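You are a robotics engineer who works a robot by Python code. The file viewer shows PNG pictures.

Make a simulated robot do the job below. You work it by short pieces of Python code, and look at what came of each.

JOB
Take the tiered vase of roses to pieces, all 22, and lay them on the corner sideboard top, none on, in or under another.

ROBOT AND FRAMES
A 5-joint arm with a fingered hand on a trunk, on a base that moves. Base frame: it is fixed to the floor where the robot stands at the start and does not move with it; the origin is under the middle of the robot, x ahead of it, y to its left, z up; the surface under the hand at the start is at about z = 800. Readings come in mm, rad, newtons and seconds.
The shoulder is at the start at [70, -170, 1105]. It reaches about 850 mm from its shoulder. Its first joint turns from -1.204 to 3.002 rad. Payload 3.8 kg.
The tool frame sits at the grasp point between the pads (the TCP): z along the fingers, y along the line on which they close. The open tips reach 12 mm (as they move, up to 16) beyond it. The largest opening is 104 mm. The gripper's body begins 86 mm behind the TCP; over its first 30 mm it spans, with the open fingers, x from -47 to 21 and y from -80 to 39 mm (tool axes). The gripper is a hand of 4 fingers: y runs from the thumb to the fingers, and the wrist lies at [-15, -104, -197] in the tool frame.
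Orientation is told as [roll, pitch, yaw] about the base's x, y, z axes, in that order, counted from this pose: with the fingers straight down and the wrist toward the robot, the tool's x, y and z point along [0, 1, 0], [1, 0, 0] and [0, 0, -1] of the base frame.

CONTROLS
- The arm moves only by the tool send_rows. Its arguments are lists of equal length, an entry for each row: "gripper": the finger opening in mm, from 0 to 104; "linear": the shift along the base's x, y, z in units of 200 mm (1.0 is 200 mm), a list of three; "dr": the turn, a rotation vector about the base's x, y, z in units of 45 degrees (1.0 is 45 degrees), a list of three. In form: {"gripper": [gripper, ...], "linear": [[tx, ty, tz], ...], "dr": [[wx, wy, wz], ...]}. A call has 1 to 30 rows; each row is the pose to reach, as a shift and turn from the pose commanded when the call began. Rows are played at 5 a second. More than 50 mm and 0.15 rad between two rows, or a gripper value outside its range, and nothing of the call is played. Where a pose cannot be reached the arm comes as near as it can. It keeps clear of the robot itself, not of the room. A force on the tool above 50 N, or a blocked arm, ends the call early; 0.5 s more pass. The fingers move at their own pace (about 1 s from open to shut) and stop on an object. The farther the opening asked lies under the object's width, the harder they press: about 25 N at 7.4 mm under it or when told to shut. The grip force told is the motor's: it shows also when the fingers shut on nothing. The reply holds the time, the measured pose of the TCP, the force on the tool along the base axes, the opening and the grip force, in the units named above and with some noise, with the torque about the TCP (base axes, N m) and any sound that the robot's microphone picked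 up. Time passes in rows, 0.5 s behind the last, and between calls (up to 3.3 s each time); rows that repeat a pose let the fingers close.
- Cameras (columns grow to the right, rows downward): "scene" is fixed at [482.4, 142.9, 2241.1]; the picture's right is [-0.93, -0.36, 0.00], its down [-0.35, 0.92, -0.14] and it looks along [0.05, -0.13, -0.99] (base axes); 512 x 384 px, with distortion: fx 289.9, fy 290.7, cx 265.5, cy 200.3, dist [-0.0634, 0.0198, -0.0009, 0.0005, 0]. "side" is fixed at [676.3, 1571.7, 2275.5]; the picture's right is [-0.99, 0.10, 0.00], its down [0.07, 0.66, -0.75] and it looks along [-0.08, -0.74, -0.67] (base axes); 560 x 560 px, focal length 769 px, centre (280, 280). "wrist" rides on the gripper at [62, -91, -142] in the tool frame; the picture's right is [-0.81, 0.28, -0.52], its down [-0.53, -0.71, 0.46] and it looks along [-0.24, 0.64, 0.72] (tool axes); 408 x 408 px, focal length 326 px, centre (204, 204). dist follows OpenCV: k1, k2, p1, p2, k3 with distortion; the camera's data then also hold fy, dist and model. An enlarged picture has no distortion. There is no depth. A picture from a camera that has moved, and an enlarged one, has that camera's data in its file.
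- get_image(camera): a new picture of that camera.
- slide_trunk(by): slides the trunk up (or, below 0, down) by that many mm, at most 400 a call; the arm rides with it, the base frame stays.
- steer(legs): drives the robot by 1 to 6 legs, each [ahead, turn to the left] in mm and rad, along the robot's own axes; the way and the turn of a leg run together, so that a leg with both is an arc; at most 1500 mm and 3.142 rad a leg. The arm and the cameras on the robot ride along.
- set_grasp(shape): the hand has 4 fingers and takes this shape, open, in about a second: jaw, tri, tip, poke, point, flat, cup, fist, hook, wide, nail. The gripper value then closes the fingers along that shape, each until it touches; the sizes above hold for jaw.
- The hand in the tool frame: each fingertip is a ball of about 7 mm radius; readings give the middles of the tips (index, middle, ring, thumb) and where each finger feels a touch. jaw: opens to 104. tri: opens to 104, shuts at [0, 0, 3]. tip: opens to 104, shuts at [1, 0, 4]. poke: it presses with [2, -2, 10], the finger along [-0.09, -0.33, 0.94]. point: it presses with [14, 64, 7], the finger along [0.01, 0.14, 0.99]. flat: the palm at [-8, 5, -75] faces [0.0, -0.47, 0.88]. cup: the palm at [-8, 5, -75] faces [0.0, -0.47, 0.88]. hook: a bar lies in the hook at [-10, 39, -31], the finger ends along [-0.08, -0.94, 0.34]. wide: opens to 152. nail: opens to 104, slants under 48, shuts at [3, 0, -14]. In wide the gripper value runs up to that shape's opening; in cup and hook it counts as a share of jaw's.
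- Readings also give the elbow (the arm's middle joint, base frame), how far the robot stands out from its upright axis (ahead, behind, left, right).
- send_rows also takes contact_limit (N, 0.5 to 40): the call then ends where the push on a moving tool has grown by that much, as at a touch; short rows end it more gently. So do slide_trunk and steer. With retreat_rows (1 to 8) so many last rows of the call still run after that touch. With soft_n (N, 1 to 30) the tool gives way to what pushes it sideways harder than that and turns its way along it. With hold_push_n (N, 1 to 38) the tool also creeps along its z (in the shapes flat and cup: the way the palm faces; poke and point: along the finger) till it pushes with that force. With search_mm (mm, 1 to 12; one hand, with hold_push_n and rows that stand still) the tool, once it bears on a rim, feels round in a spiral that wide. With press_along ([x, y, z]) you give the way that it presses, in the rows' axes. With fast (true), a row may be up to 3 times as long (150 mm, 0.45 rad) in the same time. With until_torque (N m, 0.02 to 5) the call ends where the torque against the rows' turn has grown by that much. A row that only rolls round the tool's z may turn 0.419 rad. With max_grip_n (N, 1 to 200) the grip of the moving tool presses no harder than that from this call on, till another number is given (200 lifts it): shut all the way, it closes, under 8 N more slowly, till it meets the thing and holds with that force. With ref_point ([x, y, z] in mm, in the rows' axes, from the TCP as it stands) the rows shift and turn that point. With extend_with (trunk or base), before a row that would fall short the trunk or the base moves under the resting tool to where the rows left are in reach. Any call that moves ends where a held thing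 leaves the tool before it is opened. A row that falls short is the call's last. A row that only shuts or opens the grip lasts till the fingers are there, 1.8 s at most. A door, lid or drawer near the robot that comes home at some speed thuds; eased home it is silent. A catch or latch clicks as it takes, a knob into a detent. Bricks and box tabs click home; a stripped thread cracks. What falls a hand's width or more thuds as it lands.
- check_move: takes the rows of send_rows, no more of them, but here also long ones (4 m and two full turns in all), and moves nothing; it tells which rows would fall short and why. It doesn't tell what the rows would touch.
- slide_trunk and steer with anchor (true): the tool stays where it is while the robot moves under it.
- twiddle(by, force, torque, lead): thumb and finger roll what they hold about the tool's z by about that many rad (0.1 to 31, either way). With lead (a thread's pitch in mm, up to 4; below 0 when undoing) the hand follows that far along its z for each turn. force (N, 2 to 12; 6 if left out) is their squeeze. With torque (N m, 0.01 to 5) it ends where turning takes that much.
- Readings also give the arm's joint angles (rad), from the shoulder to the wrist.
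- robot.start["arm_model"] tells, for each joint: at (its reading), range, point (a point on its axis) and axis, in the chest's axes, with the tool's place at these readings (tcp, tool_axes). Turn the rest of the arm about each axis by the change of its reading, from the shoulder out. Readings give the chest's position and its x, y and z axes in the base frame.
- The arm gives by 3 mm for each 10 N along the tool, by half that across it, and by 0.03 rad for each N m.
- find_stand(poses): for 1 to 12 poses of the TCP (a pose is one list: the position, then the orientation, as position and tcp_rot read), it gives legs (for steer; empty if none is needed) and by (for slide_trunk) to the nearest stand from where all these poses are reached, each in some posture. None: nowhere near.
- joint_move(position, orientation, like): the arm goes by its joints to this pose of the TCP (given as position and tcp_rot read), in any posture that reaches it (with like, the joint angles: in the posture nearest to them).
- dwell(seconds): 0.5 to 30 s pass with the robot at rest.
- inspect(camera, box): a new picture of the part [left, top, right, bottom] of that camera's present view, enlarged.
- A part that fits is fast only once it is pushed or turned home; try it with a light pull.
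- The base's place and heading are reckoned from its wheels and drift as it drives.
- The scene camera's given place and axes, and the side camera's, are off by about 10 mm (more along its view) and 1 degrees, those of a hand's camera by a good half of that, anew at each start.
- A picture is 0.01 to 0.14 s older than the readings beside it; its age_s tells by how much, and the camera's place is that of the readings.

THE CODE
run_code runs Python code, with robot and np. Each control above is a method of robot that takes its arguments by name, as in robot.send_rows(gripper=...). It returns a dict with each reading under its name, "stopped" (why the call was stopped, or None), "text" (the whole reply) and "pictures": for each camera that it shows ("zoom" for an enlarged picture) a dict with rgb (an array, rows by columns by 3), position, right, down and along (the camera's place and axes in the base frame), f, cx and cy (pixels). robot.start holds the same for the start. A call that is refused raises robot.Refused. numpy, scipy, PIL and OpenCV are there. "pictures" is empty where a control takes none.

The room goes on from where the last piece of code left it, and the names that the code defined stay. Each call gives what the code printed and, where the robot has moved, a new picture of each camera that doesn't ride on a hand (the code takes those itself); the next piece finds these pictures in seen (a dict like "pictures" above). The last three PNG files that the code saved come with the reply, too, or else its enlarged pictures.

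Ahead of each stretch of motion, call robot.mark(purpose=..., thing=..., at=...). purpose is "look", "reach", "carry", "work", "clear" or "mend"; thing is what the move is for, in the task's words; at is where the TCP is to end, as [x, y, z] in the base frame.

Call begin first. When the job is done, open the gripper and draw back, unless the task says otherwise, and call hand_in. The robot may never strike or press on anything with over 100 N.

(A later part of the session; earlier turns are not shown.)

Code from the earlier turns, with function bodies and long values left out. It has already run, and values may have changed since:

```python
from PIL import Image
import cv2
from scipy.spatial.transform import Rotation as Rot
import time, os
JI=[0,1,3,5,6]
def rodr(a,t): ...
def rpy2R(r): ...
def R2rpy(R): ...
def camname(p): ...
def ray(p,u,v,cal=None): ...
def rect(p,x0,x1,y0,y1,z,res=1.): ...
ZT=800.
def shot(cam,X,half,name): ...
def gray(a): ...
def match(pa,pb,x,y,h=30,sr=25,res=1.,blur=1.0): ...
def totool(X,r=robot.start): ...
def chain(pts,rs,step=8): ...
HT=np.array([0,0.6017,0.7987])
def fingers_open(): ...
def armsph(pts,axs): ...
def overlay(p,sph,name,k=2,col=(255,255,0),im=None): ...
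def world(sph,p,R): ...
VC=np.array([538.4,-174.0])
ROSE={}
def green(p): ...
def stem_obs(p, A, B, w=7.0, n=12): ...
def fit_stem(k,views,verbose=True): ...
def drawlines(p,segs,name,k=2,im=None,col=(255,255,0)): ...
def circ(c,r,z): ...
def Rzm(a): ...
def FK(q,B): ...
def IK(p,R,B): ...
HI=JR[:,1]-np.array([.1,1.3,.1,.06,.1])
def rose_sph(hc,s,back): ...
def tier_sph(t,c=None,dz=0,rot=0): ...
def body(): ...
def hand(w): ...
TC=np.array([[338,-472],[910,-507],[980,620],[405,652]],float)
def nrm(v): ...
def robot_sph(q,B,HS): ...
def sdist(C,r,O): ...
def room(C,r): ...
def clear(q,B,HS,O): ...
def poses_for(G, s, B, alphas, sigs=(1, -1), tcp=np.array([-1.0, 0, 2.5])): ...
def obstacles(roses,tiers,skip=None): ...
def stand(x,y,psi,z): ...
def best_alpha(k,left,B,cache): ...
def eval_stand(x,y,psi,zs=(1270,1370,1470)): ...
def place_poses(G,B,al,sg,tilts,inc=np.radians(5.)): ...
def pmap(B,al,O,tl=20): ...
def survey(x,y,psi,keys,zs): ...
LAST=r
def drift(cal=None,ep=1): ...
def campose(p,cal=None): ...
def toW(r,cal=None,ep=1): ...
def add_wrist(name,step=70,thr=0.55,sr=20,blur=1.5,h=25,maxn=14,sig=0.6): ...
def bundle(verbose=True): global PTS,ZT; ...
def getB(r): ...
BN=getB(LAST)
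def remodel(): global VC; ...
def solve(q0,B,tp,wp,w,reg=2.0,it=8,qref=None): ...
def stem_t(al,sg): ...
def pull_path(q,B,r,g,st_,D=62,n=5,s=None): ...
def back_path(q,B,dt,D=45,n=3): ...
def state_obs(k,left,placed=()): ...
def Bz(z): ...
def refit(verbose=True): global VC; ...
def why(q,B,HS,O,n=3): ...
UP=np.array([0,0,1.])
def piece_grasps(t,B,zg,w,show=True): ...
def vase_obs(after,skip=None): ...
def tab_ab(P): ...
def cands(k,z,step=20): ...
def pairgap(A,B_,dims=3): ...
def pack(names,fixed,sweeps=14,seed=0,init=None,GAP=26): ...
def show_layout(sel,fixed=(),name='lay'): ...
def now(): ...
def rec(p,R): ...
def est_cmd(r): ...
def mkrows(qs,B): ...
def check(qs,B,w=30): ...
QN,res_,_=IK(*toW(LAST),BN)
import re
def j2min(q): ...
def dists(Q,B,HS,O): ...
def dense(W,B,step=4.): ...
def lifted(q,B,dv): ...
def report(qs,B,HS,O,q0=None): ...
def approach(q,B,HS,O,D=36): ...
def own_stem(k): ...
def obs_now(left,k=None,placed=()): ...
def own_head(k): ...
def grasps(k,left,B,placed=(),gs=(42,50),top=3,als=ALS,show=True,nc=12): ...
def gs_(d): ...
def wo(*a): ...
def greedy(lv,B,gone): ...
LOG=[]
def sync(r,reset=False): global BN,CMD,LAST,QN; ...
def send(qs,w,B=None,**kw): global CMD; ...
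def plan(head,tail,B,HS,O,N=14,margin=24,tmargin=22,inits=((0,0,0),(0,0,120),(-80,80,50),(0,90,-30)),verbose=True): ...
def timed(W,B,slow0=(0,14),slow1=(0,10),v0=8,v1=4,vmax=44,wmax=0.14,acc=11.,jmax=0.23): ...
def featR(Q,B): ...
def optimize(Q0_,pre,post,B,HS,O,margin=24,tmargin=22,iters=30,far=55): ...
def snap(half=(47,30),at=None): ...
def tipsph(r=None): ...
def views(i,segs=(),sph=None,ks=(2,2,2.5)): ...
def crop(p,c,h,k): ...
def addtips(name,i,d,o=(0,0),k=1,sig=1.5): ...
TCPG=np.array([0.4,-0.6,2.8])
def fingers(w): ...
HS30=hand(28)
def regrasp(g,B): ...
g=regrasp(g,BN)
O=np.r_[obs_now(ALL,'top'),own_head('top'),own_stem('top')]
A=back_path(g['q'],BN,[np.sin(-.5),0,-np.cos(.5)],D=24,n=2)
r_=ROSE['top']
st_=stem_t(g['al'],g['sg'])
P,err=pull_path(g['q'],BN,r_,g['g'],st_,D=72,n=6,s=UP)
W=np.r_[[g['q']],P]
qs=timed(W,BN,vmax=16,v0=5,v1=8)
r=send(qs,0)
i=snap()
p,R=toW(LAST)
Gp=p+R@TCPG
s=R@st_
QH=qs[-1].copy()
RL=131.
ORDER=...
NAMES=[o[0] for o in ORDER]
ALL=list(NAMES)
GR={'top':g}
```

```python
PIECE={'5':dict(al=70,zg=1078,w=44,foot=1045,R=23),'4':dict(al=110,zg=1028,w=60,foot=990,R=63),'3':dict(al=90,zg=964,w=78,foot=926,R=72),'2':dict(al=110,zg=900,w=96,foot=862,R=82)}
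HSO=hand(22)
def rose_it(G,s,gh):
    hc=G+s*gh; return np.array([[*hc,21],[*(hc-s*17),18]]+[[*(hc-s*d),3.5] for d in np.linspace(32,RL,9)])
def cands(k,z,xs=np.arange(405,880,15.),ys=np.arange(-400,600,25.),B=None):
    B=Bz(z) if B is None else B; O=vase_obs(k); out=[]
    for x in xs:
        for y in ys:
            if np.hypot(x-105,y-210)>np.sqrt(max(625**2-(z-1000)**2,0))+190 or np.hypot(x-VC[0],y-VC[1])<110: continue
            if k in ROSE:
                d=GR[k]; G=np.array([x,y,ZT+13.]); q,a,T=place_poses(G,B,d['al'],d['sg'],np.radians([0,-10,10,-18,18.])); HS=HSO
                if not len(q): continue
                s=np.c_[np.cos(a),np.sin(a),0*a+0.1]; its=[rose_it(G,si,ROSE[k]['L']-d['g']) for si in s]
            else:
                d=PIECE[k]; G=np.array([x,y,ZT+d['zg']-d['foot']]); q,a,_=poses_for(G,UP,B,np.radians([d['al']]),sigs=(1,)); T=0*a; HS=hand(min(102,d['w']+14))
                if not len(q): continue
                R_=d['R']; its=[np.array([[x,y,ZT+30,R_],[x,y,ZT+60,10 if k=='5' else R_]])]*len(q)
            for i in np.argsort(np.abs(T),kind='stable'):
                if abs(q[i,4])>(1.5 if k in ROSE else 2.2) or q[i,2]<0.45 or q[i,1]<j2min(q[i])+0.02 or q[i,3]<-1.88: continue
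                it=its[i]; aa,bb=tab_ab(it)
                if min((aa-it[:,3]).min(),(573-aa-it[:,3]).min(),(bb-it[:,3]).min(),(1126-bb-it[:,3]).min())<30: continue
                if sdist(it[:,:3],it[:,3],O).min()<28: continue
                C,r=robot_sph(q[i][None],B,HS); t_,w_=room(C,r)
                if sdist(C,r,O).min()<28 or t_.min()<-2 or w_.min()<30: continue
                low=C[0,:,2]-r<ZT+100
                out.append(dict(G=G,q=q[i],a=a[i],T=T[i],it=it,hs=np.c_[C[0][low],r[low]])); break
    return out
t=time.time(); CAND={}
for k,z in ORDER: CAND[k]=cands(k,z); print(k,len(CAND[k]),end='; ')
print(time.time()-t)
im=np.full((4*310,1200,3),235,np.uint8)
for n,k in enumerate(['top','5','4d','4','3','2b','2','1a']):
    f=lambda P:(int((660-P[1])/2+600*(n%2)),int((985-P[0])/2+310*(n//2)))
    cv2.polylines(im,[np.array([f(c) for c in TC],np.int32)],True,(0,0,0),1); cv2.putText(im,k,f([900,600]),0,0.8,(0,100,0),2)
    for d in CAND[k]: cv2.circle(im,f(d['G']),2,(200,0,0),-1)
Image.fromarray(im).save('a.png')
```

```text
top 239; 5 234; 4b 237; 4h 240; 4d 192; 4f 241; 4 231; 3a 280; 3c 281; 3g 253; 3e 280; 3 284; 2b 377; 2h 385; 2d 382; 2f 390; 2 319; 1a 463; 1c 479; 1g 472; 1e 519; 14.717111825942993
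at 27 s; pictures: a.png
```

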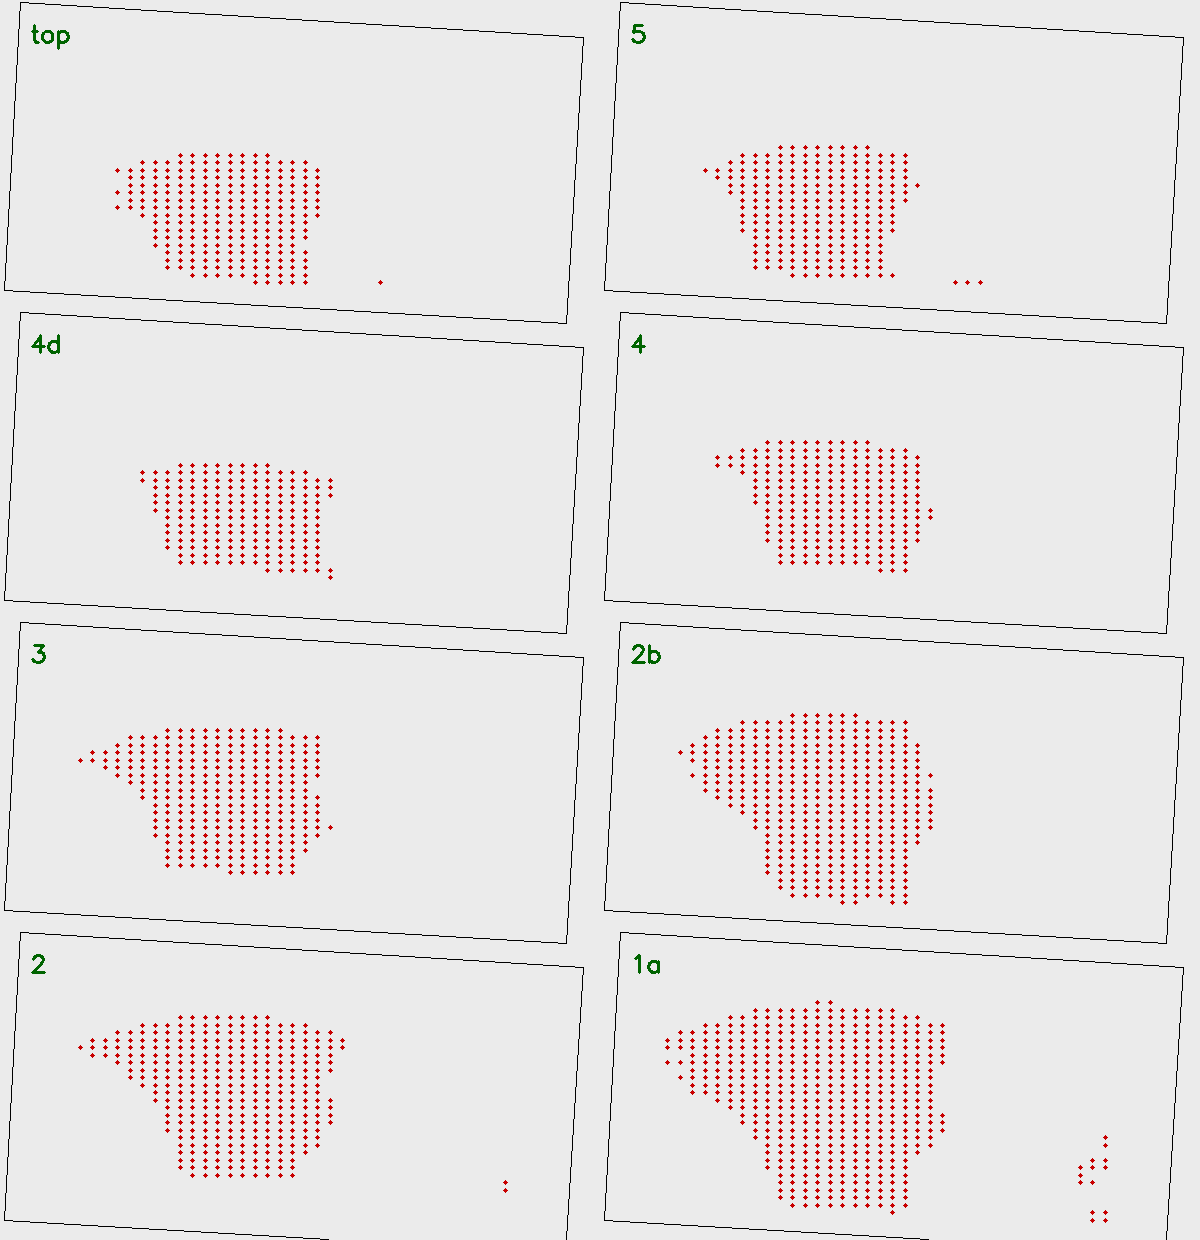

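```python
def pack(names,fixed,sweeps=60,seed=0,init=None,GAP=28,T0=30,cache=None):
    rng=np.random.default_rng(seed); arr={}
    for k in names:
        c=CAND[k]; nh=max(len(d['hs']) for d in c)
        IT=np.array([d['it'] for d in c]); Hs=np.array([np.r_[d['hs'],np.tile([[0,0,5000.,1]],(nh-len(d['hs']),1))] for d in c])
        base=np.array([np.linalg.norm(d['G'][:2]-VC)/400+abs(np.degrees(d['T']))/5+(3 if d['G'][1]<-250 else 0) for d in c]); arr[k]=(IT,Hs,base,np.array([d['G'][:2] for d in c]))
    def sd(A,O,dims):
        sh=A.shape[:2]; X=A.reshape(-1,4); d=np.sqrt(np.maximum((X[:,:dims]**2).sum(1)[:,None]-2*X[:,:dims]@O[:,:dims].T+(O[:,:dims]**2).sum(1),0))-O[:,3]-X[:,3:4]
        return d.min(1).reshape(sh).min(1)
    cache={} if cache is None else cache
    hub=lambda v: np.where(v<15,v*v,30*v-225)
    def pc(k,j,ij):
        if (k,j,ij) not in cache:
            IT,Hs,_,G=arr[k]; it=arr[j][0][ij]; c=np.zeros(len(G),np.float32); m=np.linalg.norm(G-arr[j][3][ij],axis=1)<215
            if m.any():
                c[m]=hub(np.maximum(GAP-sd(IT[m],it,2),0))/10+hub(np.maximum(14-(sd(Hs[m],it,3) if names.index(j)<names.index(k) else sd(IT[m],arr[j][1][ij],3)),0))/8
            cache[(k,j,ij)]=c
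        return cache[(k,j,ij)]
    fc={}
    for k in names:
        fc[k]=arr[k][2].copy()
        for it in fixed: fc[k]+=hub(np.maximum(GAP-sd(arr[k][0],it,2),0))/10+hub(np.maximum(14-sd(arr[k][1],it,3),0))/8
    sel=dict(init or {})
    for T in np.r_[np.geomspace(T0,0.3,sweeps),0.01,0.01]:
        for k in rng.permutation(names):
            k=str(k); c=fc[k].copy()
            for j,ij in sel.items():
                if j!=k: c+=pc(k,j,ij)
            sel[k]=int(np.argmin(c/T+np.log(-np.log(rng.random(len(c))))))
    tot=sum(fc[k][sel[k]]+0.5*sum(pc(k,j,sel[j])[sel[k]] for j in names if j!=k) for k in names)
    return sel,float(tot)
t=time.time(); CA={}; res=[]
for s in range(12):
    res.append(pack(NAMES,[],sweeps=120,seed=s,cache=CA))
    if time.time()-t>70: break
print([round(r[1]) for r in res],time.time()-t)
SEL=min(res,key=lambda r:r[1])[0]; show_layout(SEL)
```

```text
[53, 52, 95, 56, 61, 51, 59, 43, 62, 101, 44, 53] 67.31978249549866
{'4h': 46, '3c': 28, '2h': 24, '3e': 26, '2f': 30, '1a': 27, '2': 33, '2b': 28, '5': 30, '2d': 28, '4': 27, 'top': 26, '3a': 26, '4d': 27, '1g': 47, '4f': 26, '1e': 59, '1c': 47, '4b': 28, '3g': 29, '3': 24}
at 27 s; pictures: lay.png
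```

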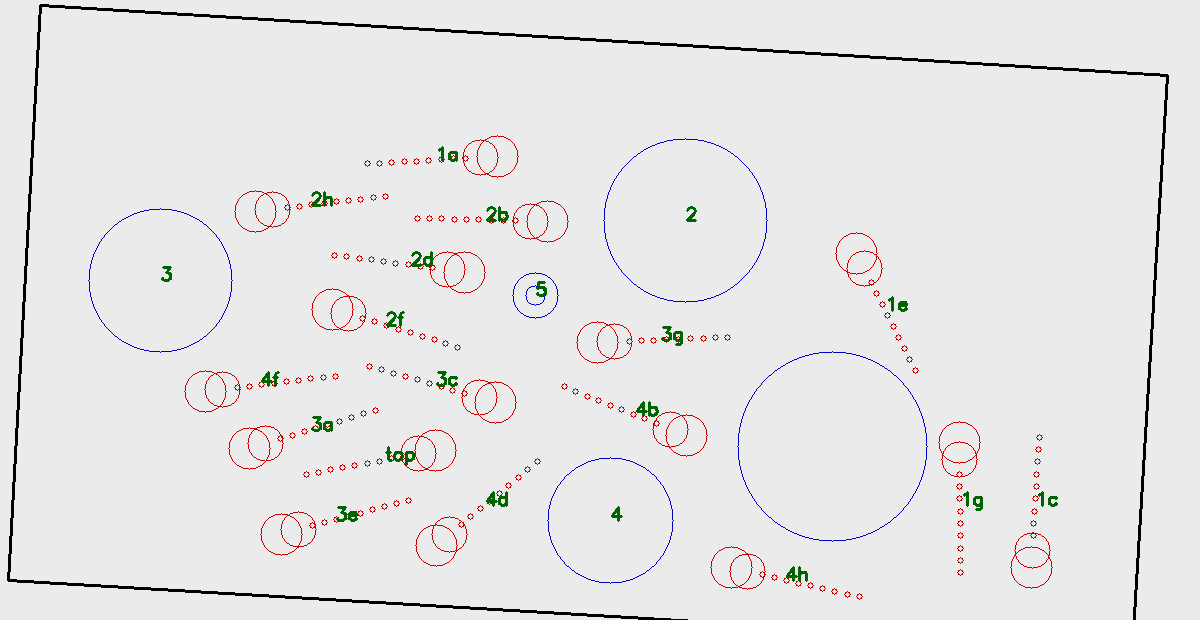

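```python
PLACED={}
def held_rose(g,w=2):
    st_=stem_t(g['al'],g['sg']); hc=TCPG+st_*(ROSE[g['k']]['L']-g['g'])
    return np.r_[hand(w),[[*hc,21],[*(hc-st_*17),18]],[[*(hc-st_*d),3.5] for d in np.arange(66,RL+1,8.1)]]
def down_path(q,B,hs=(45,28,13)):
    return np.array([lifted2(q,B,np.array([0,0,h])) for h in hs]+[q])
def lifted2(q,B,dv):
    p,R=FK(q,B)[:2]; tp=np.array([[0,0,0],[0,0,-80.],[60,0,0],[0,60,0]]); return solve(q,B,tp,p+tp@R.T+dv,[1,.12,.12,.12],reg=1)[0]
def rose_place(g,xy,B,tilt=0,h=13.,qn=None,inc=0.1):
    q,a,T=place_poses(np.array([*xy,ZT+h]),B,g['al'],g['sg'],[tilt],inc=inc)
    i=np.argmin(np.abs(q[:,4])) if qn is None else np.argmin(np.abs(q-qn).sum(1)); return q[i],a[i]
c=CAND['top'][SEL['top']]; print(c['G'],c['T'])
LEFT=wo('top'); O=obs_now(LEFT); HS=held_rose(g)
qp,a=rose_place(g,c['G'][:2],BN,c['T']); print(qp,np.degrees(a))
D=down_path(qp,BN); W=plan([QH],D,BN,HS,O,N=16)
qs=timed(W,BN,v0=14,slow1=(18,10),v1=3,vmax=48,wmax=0.146); report(qs,BN,HS,O,QH); print(FK(qs,BN)[0].round()); print(check(qs[:30],BN))
```

```text
[525.    275.    812.657] 0.0
[ 0.045  0.003  1.356 -0.752 -0.088] 281.34106332657456
plan cost 14438 clear 18.7
rows 21 clear by row [19, 31, 33, 27, 25, 31, 51, 52, 64, 66, 78, 103, 108, 125, 152, 186, 212, 224, 218, 215, 213] table -2.9
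[[ 546. -157. 1238.]
 [ 569. -138. 1240.]
 [ 598. -112. 1244.]
 [ 623.  -82. 1246.]
 [ 639.  -53. 1243.]
 [ 646.  -22. 1228.]
 [ 644.   11. 1203.]
 [ 635.   41. 1174.]
 [ 623.   69. 1141.]
 [ 609.   96. 1106.]
 [ 595.  123. 1071.]
 [ 582.  150. 1037.]
 [ 570.  176. 1003.]
 [ 559.  201.  970.]
 [ 548.  227.  937.]
 [ 537.  251.  904.]
 [ 529.  271.  874.]
 [ 526.  275.  849.]
 [ 526.  275.  833.]
 [ 526.  275.  823.]
 [ 526.  275.  815.]]
every row is in reach
at 27 s; pictures: scene, side
```

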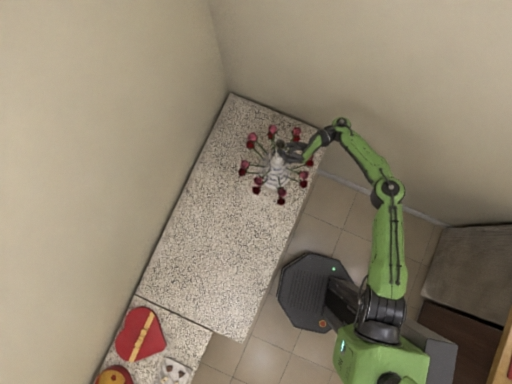

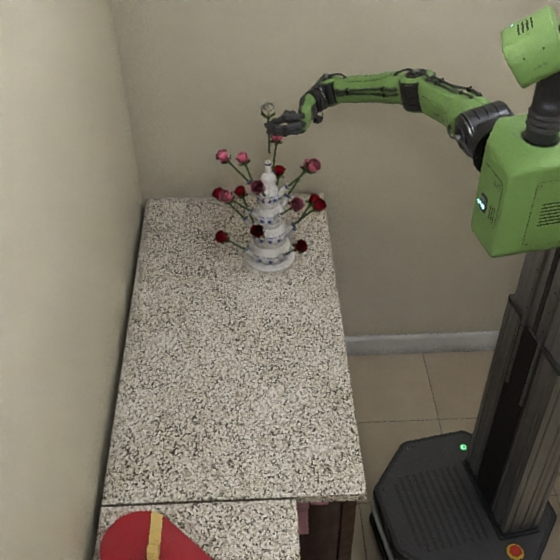

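```python
robot.mark(purpose='carry',thing='top rose',at=rec(*FK(qp,BN)[:2])[0].round().tolist())
r=send(qs,0); QH=qs[-1].copy()
i=snap(half=(55,32)); p,R=toW(LAST); Gp=p+R@TCPG; s=R@st_; print(Gp,s)
add_wrist(f'pw{i}',h=14,sr=12,blur=1.2); bundle(); refit()
p,R=toW(LAST); Gp=p+R@TCPG; print(Gp-[0,0,ZT])
views(i,[[Gp+s*51,Gp-s*80]]); os.remove('o_pt.png')
```

```text
t 27.8 stop None err [  62.2 -395.6  428.5] [-0.801 -1.284  1.057] off-plane -0.002 trunk 1431 F [0.0, -0.2, -0.1] w 0.5 gf 7.8
    {'touch': [[7.9, 1.6, 3.1], [-8.4, 2.5, 3.2], None, [-0.3, -4.0, 3.6]], 'out of reach, approached as far as the arm can': "row 3 (row 3: the arm can't take that pose from this posture; short by 11.0 mm and 0.017 rad)", "joints allow a turn about the tool's z of": [0.0, -0.175]}
[ 594.154 -120.483 1243.614] [ 0.06  -0.169  0.984]
pw4 no matches
rms 0.38727944280481064 ZT 799.656811661755
{'scene': [-17.0, 4.9, 13.5, 3.7, 3.0, 0.2], 'side': [-2.9, -5.9, 6.7, 3.2, 2.1, -3.8], 'wrist': [-6.9, -7.3, -5.2, -4.6, 3.5, -1.6], 'dr': [-0.1, -0.2, 8.2, -9.5, -2.8, 0.2]}
Mtop [ 538.297 -172.197 1128.734] M1g [ 613.833 -132.43   867.022]
[ 538.135 -172.152   -0.002   42.689   -0.996   -0.805   -0.658   -0.504] 0.40163186759140596 {'1a': 0.8, '1c': 0.3, '1e': 1.0, '1g': 0.1, '2b': 0.2, '2d': 0.5, '2f': 1.3, '2h': 0.1, '3a': 0.4, '3c': 0.2, '3e': 0.4, '3g': 0.1, '4b': 0.2, '4d': 0.3, '4f': 0.8, '4h': 0.1}
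[ 594.154 -120.483  443.957]
at 28 s; pictures: scene, side, o_ps.png, o_pw.png
```

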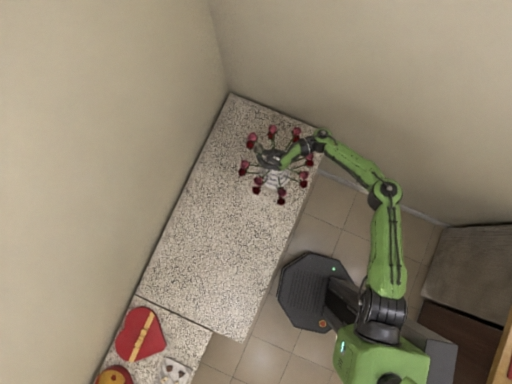

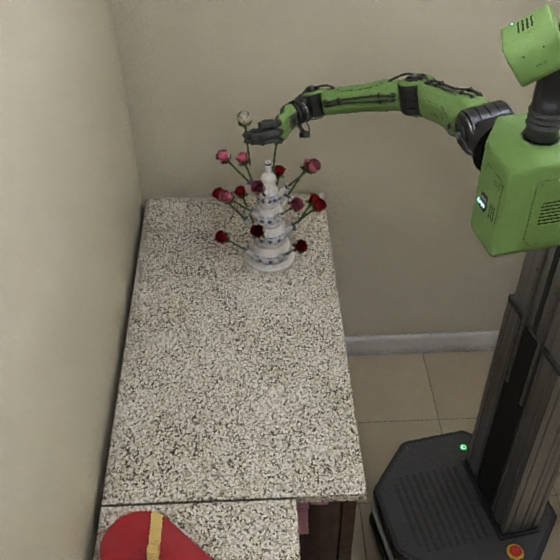

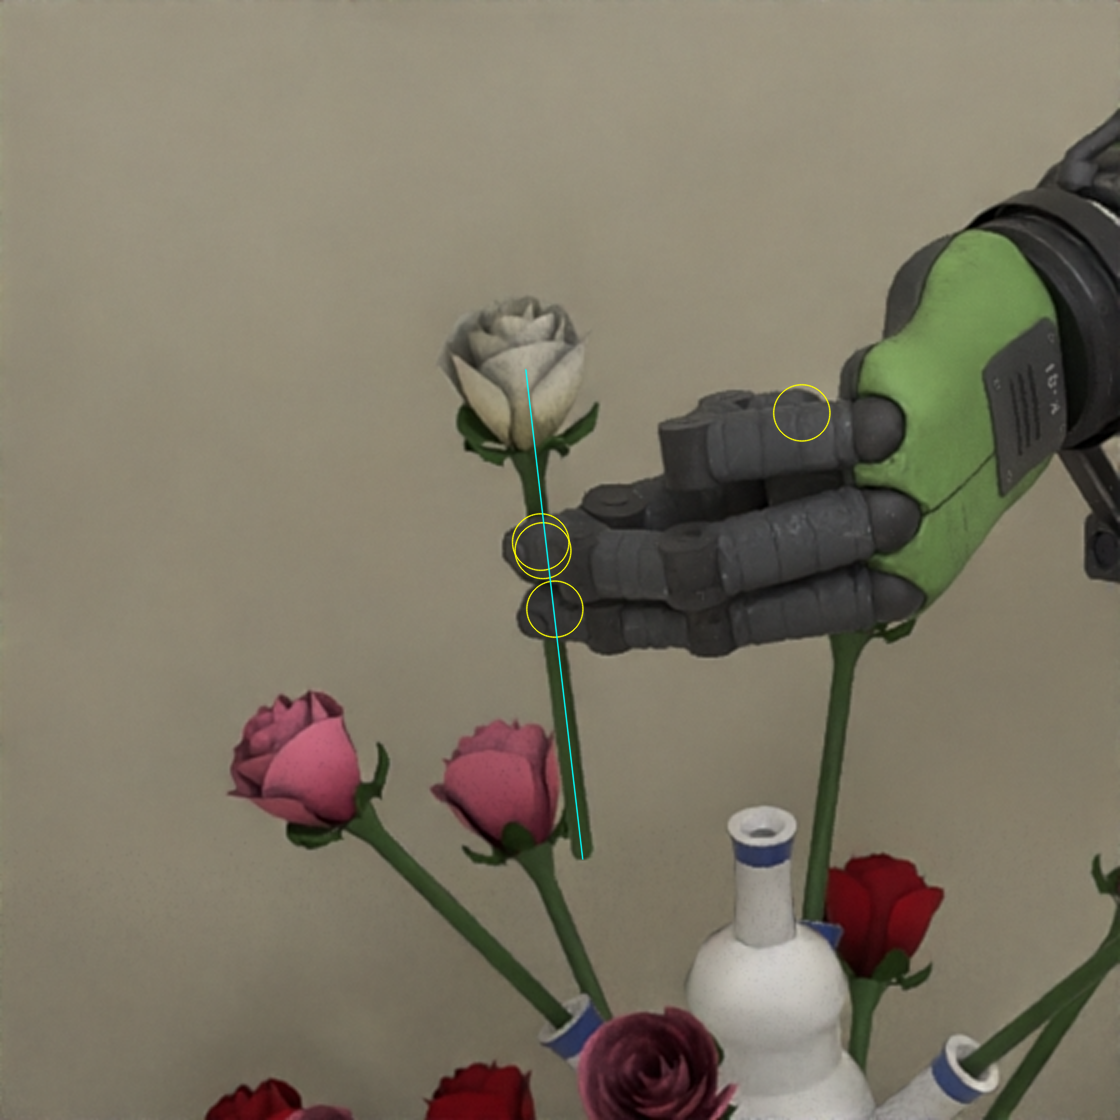

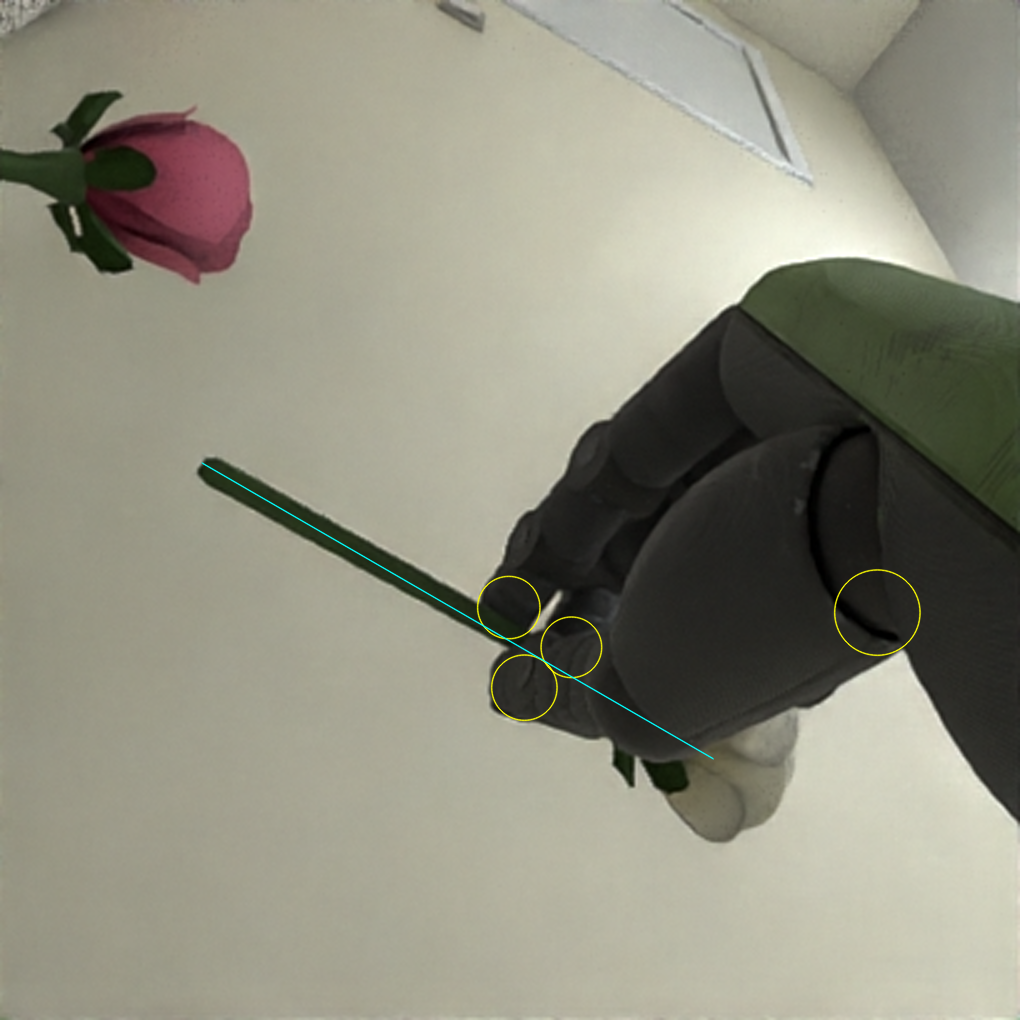

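```python
print(LAST['text']); print(np.r_[[W[0]],qs].round(3))
Rf,tf=drift()
for q in qs[:4]:
    p,R=rec(*FK(q,BN)[:2]); print(p,R2rpy(R))
E=est_cmd(LAST); print(E[0],R2rpy(E[1]))
def jac(q,B):
    Q=np.r_[q[None],q+1e-5*np.eye(5)]; p,R=FK(Q,B)[:2]
    return np.r_[(p[1:]-p[0]).T/1000,Rot.from_matrix(R[1:]@R[0].T).as_rotvec().T*0.3]/1e-5
for q in qs[:8]: print(np.linalg.svd(jac(q,BN))[1])
```

```text
time: 27.8
position: [599.9, -117.8, 1243.8]
tcp_rot: [-1.479, -0.174, 1.635]
force: [0.0, -0.2, -0.1]
torque: [0.0, 0.03, 0.0]
gripper_width: 0.5
gripper_force: 7.8
shape: tri
fingertips: [[8.8, 6.8, 3.6], [-9.4, 7.2, 4.4], [-25.5, -4.1, -65.8], [-0.5, -9.2, 3.0]]
touch: [[7.9, 1.6, 3.1], [-8.4, 2.5, 3.2], -, [-0.3, -4.0, 3.6]]
joint angles: [-0.15, 1.299, 0.0, 1.047, 0.0, 1.145, -0.113]
elbow: [172.5, -106.1, 1336.0]
out of reach, approached as far as the arm can: row 3 (row 3: the arm can't take that pose from this posture; short by 11.0 mm and 0.017 rad)
joints allow a turn about the tool's z of: [0.0, -0.175]
trunk travel left (down, up): [-883.0, 57.0]
robot x, y, heading: [31.8, 380.1, 0.118]
stands out: [523.0, 272.0, 309.0, 717.0]
chest position: [29.3, 376.7, 1431.0]
chest axes: [[0.9928, 0.1195, 0.0], [-0.1195, 0.9928, 0.0001], [0.0, -0.0001, 1.0]]
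[[-0.217  1.34   0.799  1.48  -0.269]
 [-0.192  1.323  0.854  1.41  -0.233]
 [-0.165  1.307  0.945  1.29  -0.175]
 [-0.145  1.3    1.082  1.103 -0.091]
 [-0.14   1.301  1.239  0.879 -0.   ]
 [-0.143  1.292  1.392  0.654  0.076]
 [-0.148  1.238  1.538  0.429  0.118]
 [-0.154  1.138  1.675  0.204  0.124]
 [-0.158  1.005  1.789 -0.001  0.097]
 [-0.16   0.847  1.872 -0.181  0.043]
 [-0.158  0.682  1.924 -0.335 -0.021]
 [-0.151  0.527  1.946 -0.468 -0.081]
 [-0.138  0.39   1.943 -0.586 -0.126]
 [-0.119  0.276  1.918 -0.69  -0.152]
 [-0.095  0.184  1.87  -0.781 -0.159]
 [-0.065  0.11   1.8   -0.856 -0.15 ]
 [-0.029  0.051  1.704 -0.91  -0.125]
 [ 0.005  0.012  1.598 -0.928 -0.096]
 [ 0.023  0.004  1.501 -0.877 -0.088]
 [ 0.031  0.004  1.433 -0.817 -0.088]
 [ 0.038  0.004  1.39  -0.78  -0.088]
 [ 0.045  0.003  1.356 -0.752 -0.088]]
[ 554.677 -155.261 1240.233] [-1.528 -0.067  1.712]
[ 577.759 -137.099 1242.281] [-1.514 -0.124  1.681]
[ 606.644 -111.141 1246.183] [-1.469 -0.19   1.628]
[ 631.971  -81.563 1248.664] [-1.4   -0.252  1.552]
[ 598.57  -115.895 1243.08 ] [-1.484 -0.167  1.646]
[0.71  0.595 0.308 0.241 0.167]
[0.718 0.605 0.311 0.237 0.162]
[0.729 0.618 0.32  0.226 0.154]
[0.739 0.63  0.333 0.209 0.145]
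[0.748 0.635 0.346 0.189 0.136]
[0.765 0.626 0.358 0.169 0.128]
[0.79  0.602 0.365 0.149 0.124]
[0.819 0.571 0.364 0.131 0.124]
at 28 s; pictures: scene, side
```

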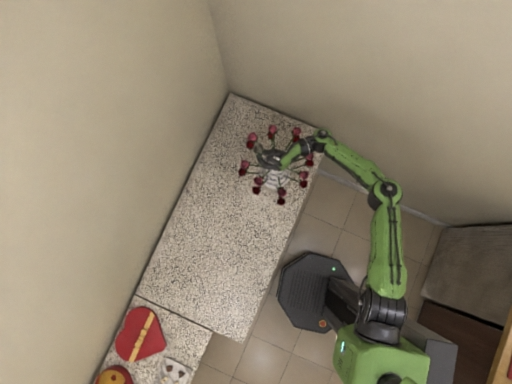

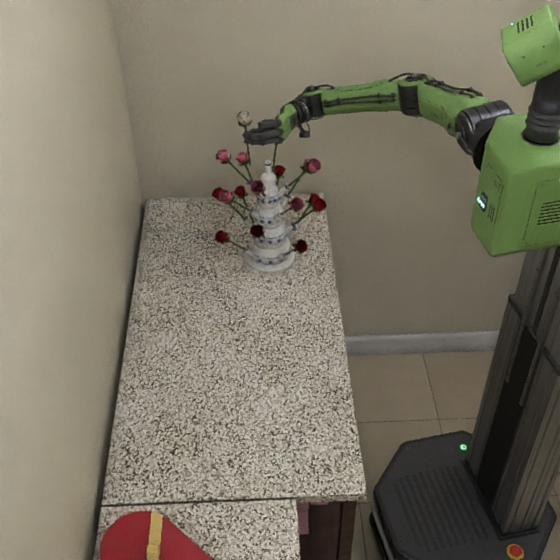

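```python
def cmd_pos(n=14):
    rng=np.random.default_rng(2); A=[];b=[]
    for i in range(n):
        l=rng.uniform(-1,1,3); Rr=Rot.random(random_state=i)
        t=robot.check_move(gripper=[LAST['gripper_width']],linear=[(l/200).tolist()],dr=[(Rr.as_rotvec()/(np.pi/4)).tolist()])
        X=np.array(t['fingertips at the last pose, as now bent (base frame)'])-l
        for j in range(4):
            row=np.zeros((3,15)); row[:,:3]=np.eye(3); row[:,3+3*j:6+3*j]=Rr.as_matrix(); A.append(row); b.append(X[j])
    A=np.concatenate(A);b=np.concatenate(b); x=np.linalg.lstsq(A,b,rcond=None)[0]; return x[:3],x[3:].reshape(4,3),np.std(A@x-b)
t=time.time(); pc,tp_,sd_=cmd_pos(); print(pc,sd_,LAST['position'],time.time()-t); print(tp_@rpy2R(LAST['tcp_rot']),LAST['fingertips'])
a,b=rec(*FK(qs[1],BN)[:2]),rec(*FK(qs[2],BN)[:2]); print('75%',a[0]*.25+b[0]*.75)
for r in LOG:
    qj=np.array(r['joint angles'])[JI]; p,R=FK(qj,[0,0,0,0.1195])[:2]; print(np.array(r['position'])-p,r['chest position'],r['trunk travel left (down, up)'],Rot.from_matrix(R@rpy2R(r['tcp_rot']).T).as_rotvec())
CMD=(pc,rpy2R(LAST['tcp_rot']))
```

```text
[ 598.613 -116.38  1243.426] 0.27886936807545154 [599.9, -117.8, 1243.8] 7.110721111297607
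[[  8.993   7.131   3.942]
 [ -8.956   8.033   3.899]
 [-25.113  -4.206 -66.009]
 [ -0.068  -9.051   2.95 ]] [[8.8, 6.8, 3.6], [-9.4, 7.2, 4.4], [-25.5, -4.1, -65.8], [-0.5, -9.2, 3.0]]
75% [ 599.423 -117.631 1245.208]
[  28.851  377.451 1428.373] [29.9, 377.3, 1430.8] [-883.0, 57.0] [-0.    -0.     0.001]
[  28.944  376.966 1428.913] [29.5, 377.4, 1428.5] [-883.0, 57.0] [-0.002  0.    -0.002]
[  29.415  377.934 1428.202] [29.4, 377.6, 1428.1] [-883.0, 57.0] [ 0.    -0.    -0.001]
[  29.152  377.744 1431.329] [29.3, 376.7, 1431.0] [-883.0, 57.0] [ 0.001 -0.     0.   ]
at 28 s; pictures: scene, side
```

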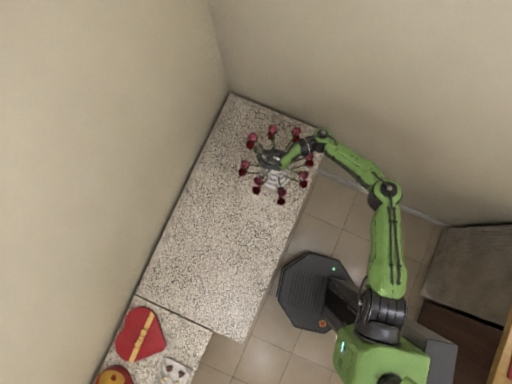

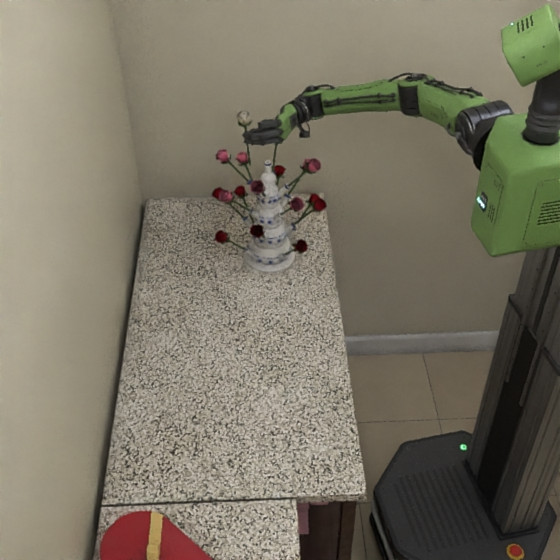

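```python
CMD=(np.array(LAST['position'],float),rpy2R(LAST['tcp_rot']))
def getB(r):
    Rf,tf=drift(); qj=np.array(r['joint angles'])[JI]; ax=np.array(r['chest axes'][0]); ps=np.arctan2(ax[1],ax[0])
    c=np.array(r['position'])-FK(qj,[0,0,0,ps])[0]; ax=Rf@ax; return np.array([*(Rf@c+tf),np.arctan2(ax[1],ax[0])])
sync(LAST); print(BN,QN)
def check_poses(P,R):
    lin=[];dr=[]
    for p,Rm in zip(P,R):
        p,Rm=rec(p,Rm); lin.append(((p-CMD[0])/200).tolist()); dr.append((Rot.from_matrix(Rm@CMD[1].T).as_rotvec()/(np.pi/4)).tolist())
    t=robot.check_move(gripper=[0]*len(lin),linear=lin,dr=dr)['text'].split('\n')[0]; m=re.search(r'row (\d+)',t); return (int(m.group(1)) if m else None),t
def probe(path,kind):
    P,R=FK(path,BN)[:2]; m=FK(path[-1],BN)[4]; h=R[-1]@HT; out=[]; n=30-len(path)
    for sg in(1,-1):
        ks=np.arange(1,n+1)
        if kind=='rot': ax=np.cross(h,m); P2=np.repeat(P[-1:],n,0); R2=np.array([rodr(ax,sg*k*0.008)@R[-1] for k in ks]); u=0.008
        elif kind=='z': P2=P[-1]+sg*ks[:,None]*UP*1.5; R2=np.repeat(R[-1:],n,0); u=1.5
        else: P2=P[-1]+sg*ks[:,None]*m*1.; R2=np.repeat(R[-1:],n,0); u=1
        f,t=check_poses(np.r_[P,P2],np.r_[R,R2]); out.append(None if f is None else (round(sg*(f-len(path))*u,3) if f>len(path) else f'path{f}'))
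    return out
for nm,path in[('here',QN[None]),('r5',qs[2:5]),('r7',qs[2:7]),('r10',qs[2:10]),('end',qs[2:][[0,1,2,3,4,5,6,7,9,11,13,15,18]])]:
    print(nm,[(k,probe(path,k)) for k in('rot','z','n')])
```

```text
t 27.8 stop None err [0. 0. 0.] [0. 0. 0.] off-plane -0.002 trunk 1431 F [0.0, -0.2, -0.1] w 0.5 gf 7.8
    {'touch': [[7.9, 1.6, 3.1], [-8.4, 2.5, 3.2], None, [-0.3, -4.0, 3.6]], 'out of reach, approached as far as the arm can': "row 3 (row 3: the arm can't take that pose from this posture; short by 11.0 mm and 0.017 rad)", "joints allow a turn about the tool's z of": [0.0, -0.175]}
[  16.341  370.946 1431.444    0.128] [-0.153  1.301  1.049  1.143 -0.114]
here [('rot', [0.144, -0.08]), ('z', [9.0, -13.5]), ('n', [None, None])]
r5 [('rot', [0.088, -0.048]), ('z', [7.5, -15.0]), ('n', [None, None])]
r7 [('rot', [0.056, -0.04]), ('z', [9.0, -18.0]), ('n', [None, -19])]
r10 [('rot', [0.04, -0.032]), ('z', [None, None]), ('n', [None, None])]
end [('rot', [0.056, -0.048]), ('z', [None, None]), ('n', [None, None])]
at 28 s; pictures: scene, side
```

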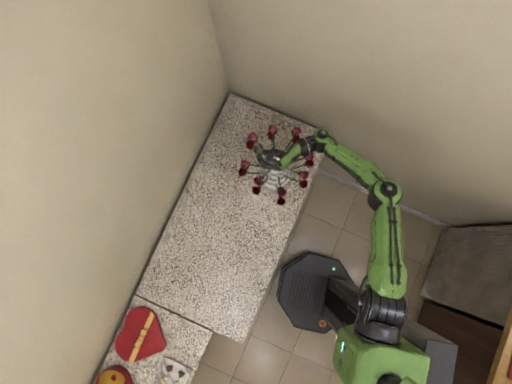

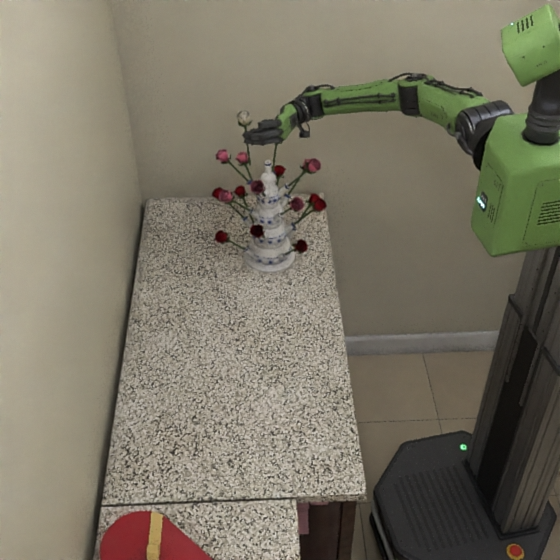

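```python
BREC=np.array([29.1,377.5,0.1195])
def getB(r):
    Rf,tf=drift(); c=np.array([BREC[0],BREC[1],1486-r['trunk travel left (down, up)'][1]]); ax=Rf@np.array([np.cos(BREC[2]),np.sin(BREC[2]),0])
    return np.array([*(Rf@c+tf),np.arctan2(ax[1],ax[0])])
def nearest_q(p,R,B,q0):
    tp=np.array([[0,0,0],[0,0,-150.],[150,0,0],[0,150,0]]); return solve(q0,B,tp,p+tp@R.T,[2,.5,.5,.5],reg=.01)[0]
def sync(r,reset=False,quiet=False):
    global LAST,BN,QN,CMD
    LAST=r; BN=getB(r)
    if reset: CMD=(np.array(r['position'],float),rpy2R(r['tcp_rot']))
    Rf,tf=drift(); QN=nearest_q(Rf@CMD[0]+tf,Rf@CMD[1],BN,np.array(r['joint angles'])[JI])
    dp=np.array(r['position'])-CMD[0]; da=Rot.from_matrix(rpy2R(r['tcp_rot'])@CMD[1].T).as_rotvec()
    if quiet: return
    print(f"t {r['time']} stop {r['stopped']} err {dp.round(1)} {da.round(3)} chest z {r['chest position'][2]-BN[2]:.0f} F {r['force']} w {r['gripper_width']} gf {r['gripper_force']}",{k:v for k,v in r.items() if k not in robot.start and k not in('pictures','text') and not k.startswith('joints allow')})
def send(qs,w,B=None,tries=2,**kw):
    global CMD
    B=BN if B is None else B; qs=np.asarray(qs)
    lin,dr,last=mkrows(qs,B); w=[float(x) for x in(np.full(len(qs),w) if np.isscalar(w) else w)]
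    t=robot.check_move(gripper=w,linear=lin,dr=dr)['text'].split('\n')[0]
    if not t.startswith('every'): raise Exception(t)
    r=robot.send_rows(gripper=w,linear=lin,dr=dr,**kw); LOG.append(r)
    short=[k for k in r if k.startswith('out of reach')]
    if r['stopped']: sync(r,True); return r
    if short:
        sync(r,True); n=int(re.search(r'row (\d+)',r[short[0]]).group(1)); print('SHORT at',n,qs[n-1])
        if tries==0: raise Exception('fell short')
        rest=qs[n-1:]; ww=w[n-1:]
        if len(rest)<30 and len(rest)>1: rest=np.r_[rest[:1],[(rest[0]+rest[1])/2],rest[1:]]; ww=ww[:1]+ww
        return send(rest,ww,B,tries-1,**kw)
    CMD=last; sync(r); return r
def timed(W,B,slow0=(0,14),slow1=(0,10),v0=8,v1=4,vmax=48,wmax=0.146,acc=11.,jmax=0.23):
    Dn,_=dense(W,B,2.); p,R=FK(Dn,B)[:2]; dp=np.linalg.norm(np.diff(p,axis=0),axis=1); da=Rot.from_matrix(R[1:]@R[:-1].transpose(0,2,1)).magnitude(); dj=np.abs(np.diff(Dn,axis=0)).max(1)
    ds=np.maximum(np.maximum(dp,da*vmax/wmax),dj*vmax/jmax); s=np.r_[0,np.cumsum(ds)]; sp=np.r_[0,np.cumsum(dp)]
    v=np.minimum(float(vmax),np.interp(Dn[:,1],[1.12,1.28],[48,28]))
    if slow0[0]>0: v[sp<=slow0[0]]=slow0[1]
    if slow1[0]>0: v[sp[-1]-sp<=slow1[0]]=slow1[1]
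    v[0]=v0; v[-1]=v1
    for i in range(1,len(v)): v[i]=min(v[i],np.sqrt(v[i-1]**2+2*acc*ds[i-1]))
    for i in range(len(v)-2,-1,-1): v[i]=min(v[i],np.sqrt(v[i+1]**2+2*acc*ds[i]))
    T=np.r_[0,np.cumsum(ds*2/(v[1:]+v[:-1]))]; n=int(np.ceil(T[-1])); tt=np.linspace(0,T[-1],n+1)[1:]
    return np.stack([np.interp(tt,T,Dn[:,i]) for i in range(5)],1)
sync(LAST,True); print(BN,QN)
qp,a=rose_place(g,c['G'][:2],BN,c['T']); D=down_path(qp,BN)
HI[1]=1.24; W=plan([QN],D,BN,HS,O,N=16); HI[1]=1.3
qs=timed(W,BN,v0=10,slow1=(18,10),v1=3); report(qs,BN,HS,O,QN); print(qs[:8])
robot.mark(purpose='carry',thing='top rose',at=rec(*FK(qp,BN)[:2])[0].round().tolist())
r=send(qs,0)
i=snap(half=(55,32)); p,R=toW(LAST); Gp=p+R@TCPG; s=R@st_; print(Gp,s)
add_wrist(f'pw{i}',h=14,sr=12,blur=1.2); bundle(); refit(False)
p,R=toW(LAST); Gp=p+R@TCPG; print(Gp-[0,0,ZT])
views(i,[[Gp+s*51,Gp-s*80]]); os.remove('o_pt.png')
```

```text
t 27.8 stop None err [0. 0. 0.] [0. 0. 0.] chest z 2 F [0.0, -0.2, -0.1] w 0.5 gf 7.8 {'touch': [[7.9, 1.6, 3.1], [-8.4, 2.5, 3.2], None, [-0.3, -4.0, 3.6]], 'out of reach, approached as far as the arm can': "row 3 (row 3: the arm can't take that pose from this posture; short by 11.0 mm and 0.017 rad)"}
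[  16.434  370.868 1429.116    0.128] [-0.149  1.304  1.047  1.148 -0.109]
plan cost 10948 clear 13.7
rows 20 clear by row [31, 22, 14, 14, 29, 41, 50, 66, 73, 80, 103, 111, 126, 151, 185, 213, 223, 218, 215, 213] table -2.9
[[-0.136  1.285  1.097  1.075 -0.089]
 [-0.12   1.256  1.179  0.952 -0.056]
 [-0.109  1.225  1.281  0.796 -0.017]
 [-0.103  1.191  1.391  0.621  0.021]
 [-0.1    1.141  1.513  0.423  0.052]
 [-0.1    1.06   1.644  0.198  0.066]
 [-0.1    0.941  1.759 -0.016  0.05 ]
 [-0.101  0.8    1.845 -0.205  0.009]]
t 32.2 stop None err [-0.7  0.8  0. ] [ 0.    -0.006  0.005] chest z -2 F [0.0, -0.3, 1.7] w 0.8 gf 7.7 {'touch': [[8.9, 2.5, 4.3], [-10.5, 2.4, 3.6], None, [1.0, -4.5, 3.0]]}
[524.298 275.744 812.703] [ 0.2   -0.975  0.101]
pw5 14 shift [3.276 0.808]
rms 0.3806904536713772 ZT 798.6174775011797
{'scene': [-16.9, 6.0, 13.1, 2.6, 4.0, -0.8], 'side': [-3.3, -5.5, 5.9, 3.2, 2.2, -7.0], 'wrist': [-7.3, -7.3, -4.8, -4.6, 3.1, -3.6], 'dr': [0.3, -0.3, 6.0, -9.5, -1.6, 0.7]}
Mtop [ 537.877 -171.578 1128.498] M1g [ 613.288 -131.918  866.273]
[524.989 276.893  14.646]
at 32 s; pictures: scene, side, o_ps.png, o_pw.png
```

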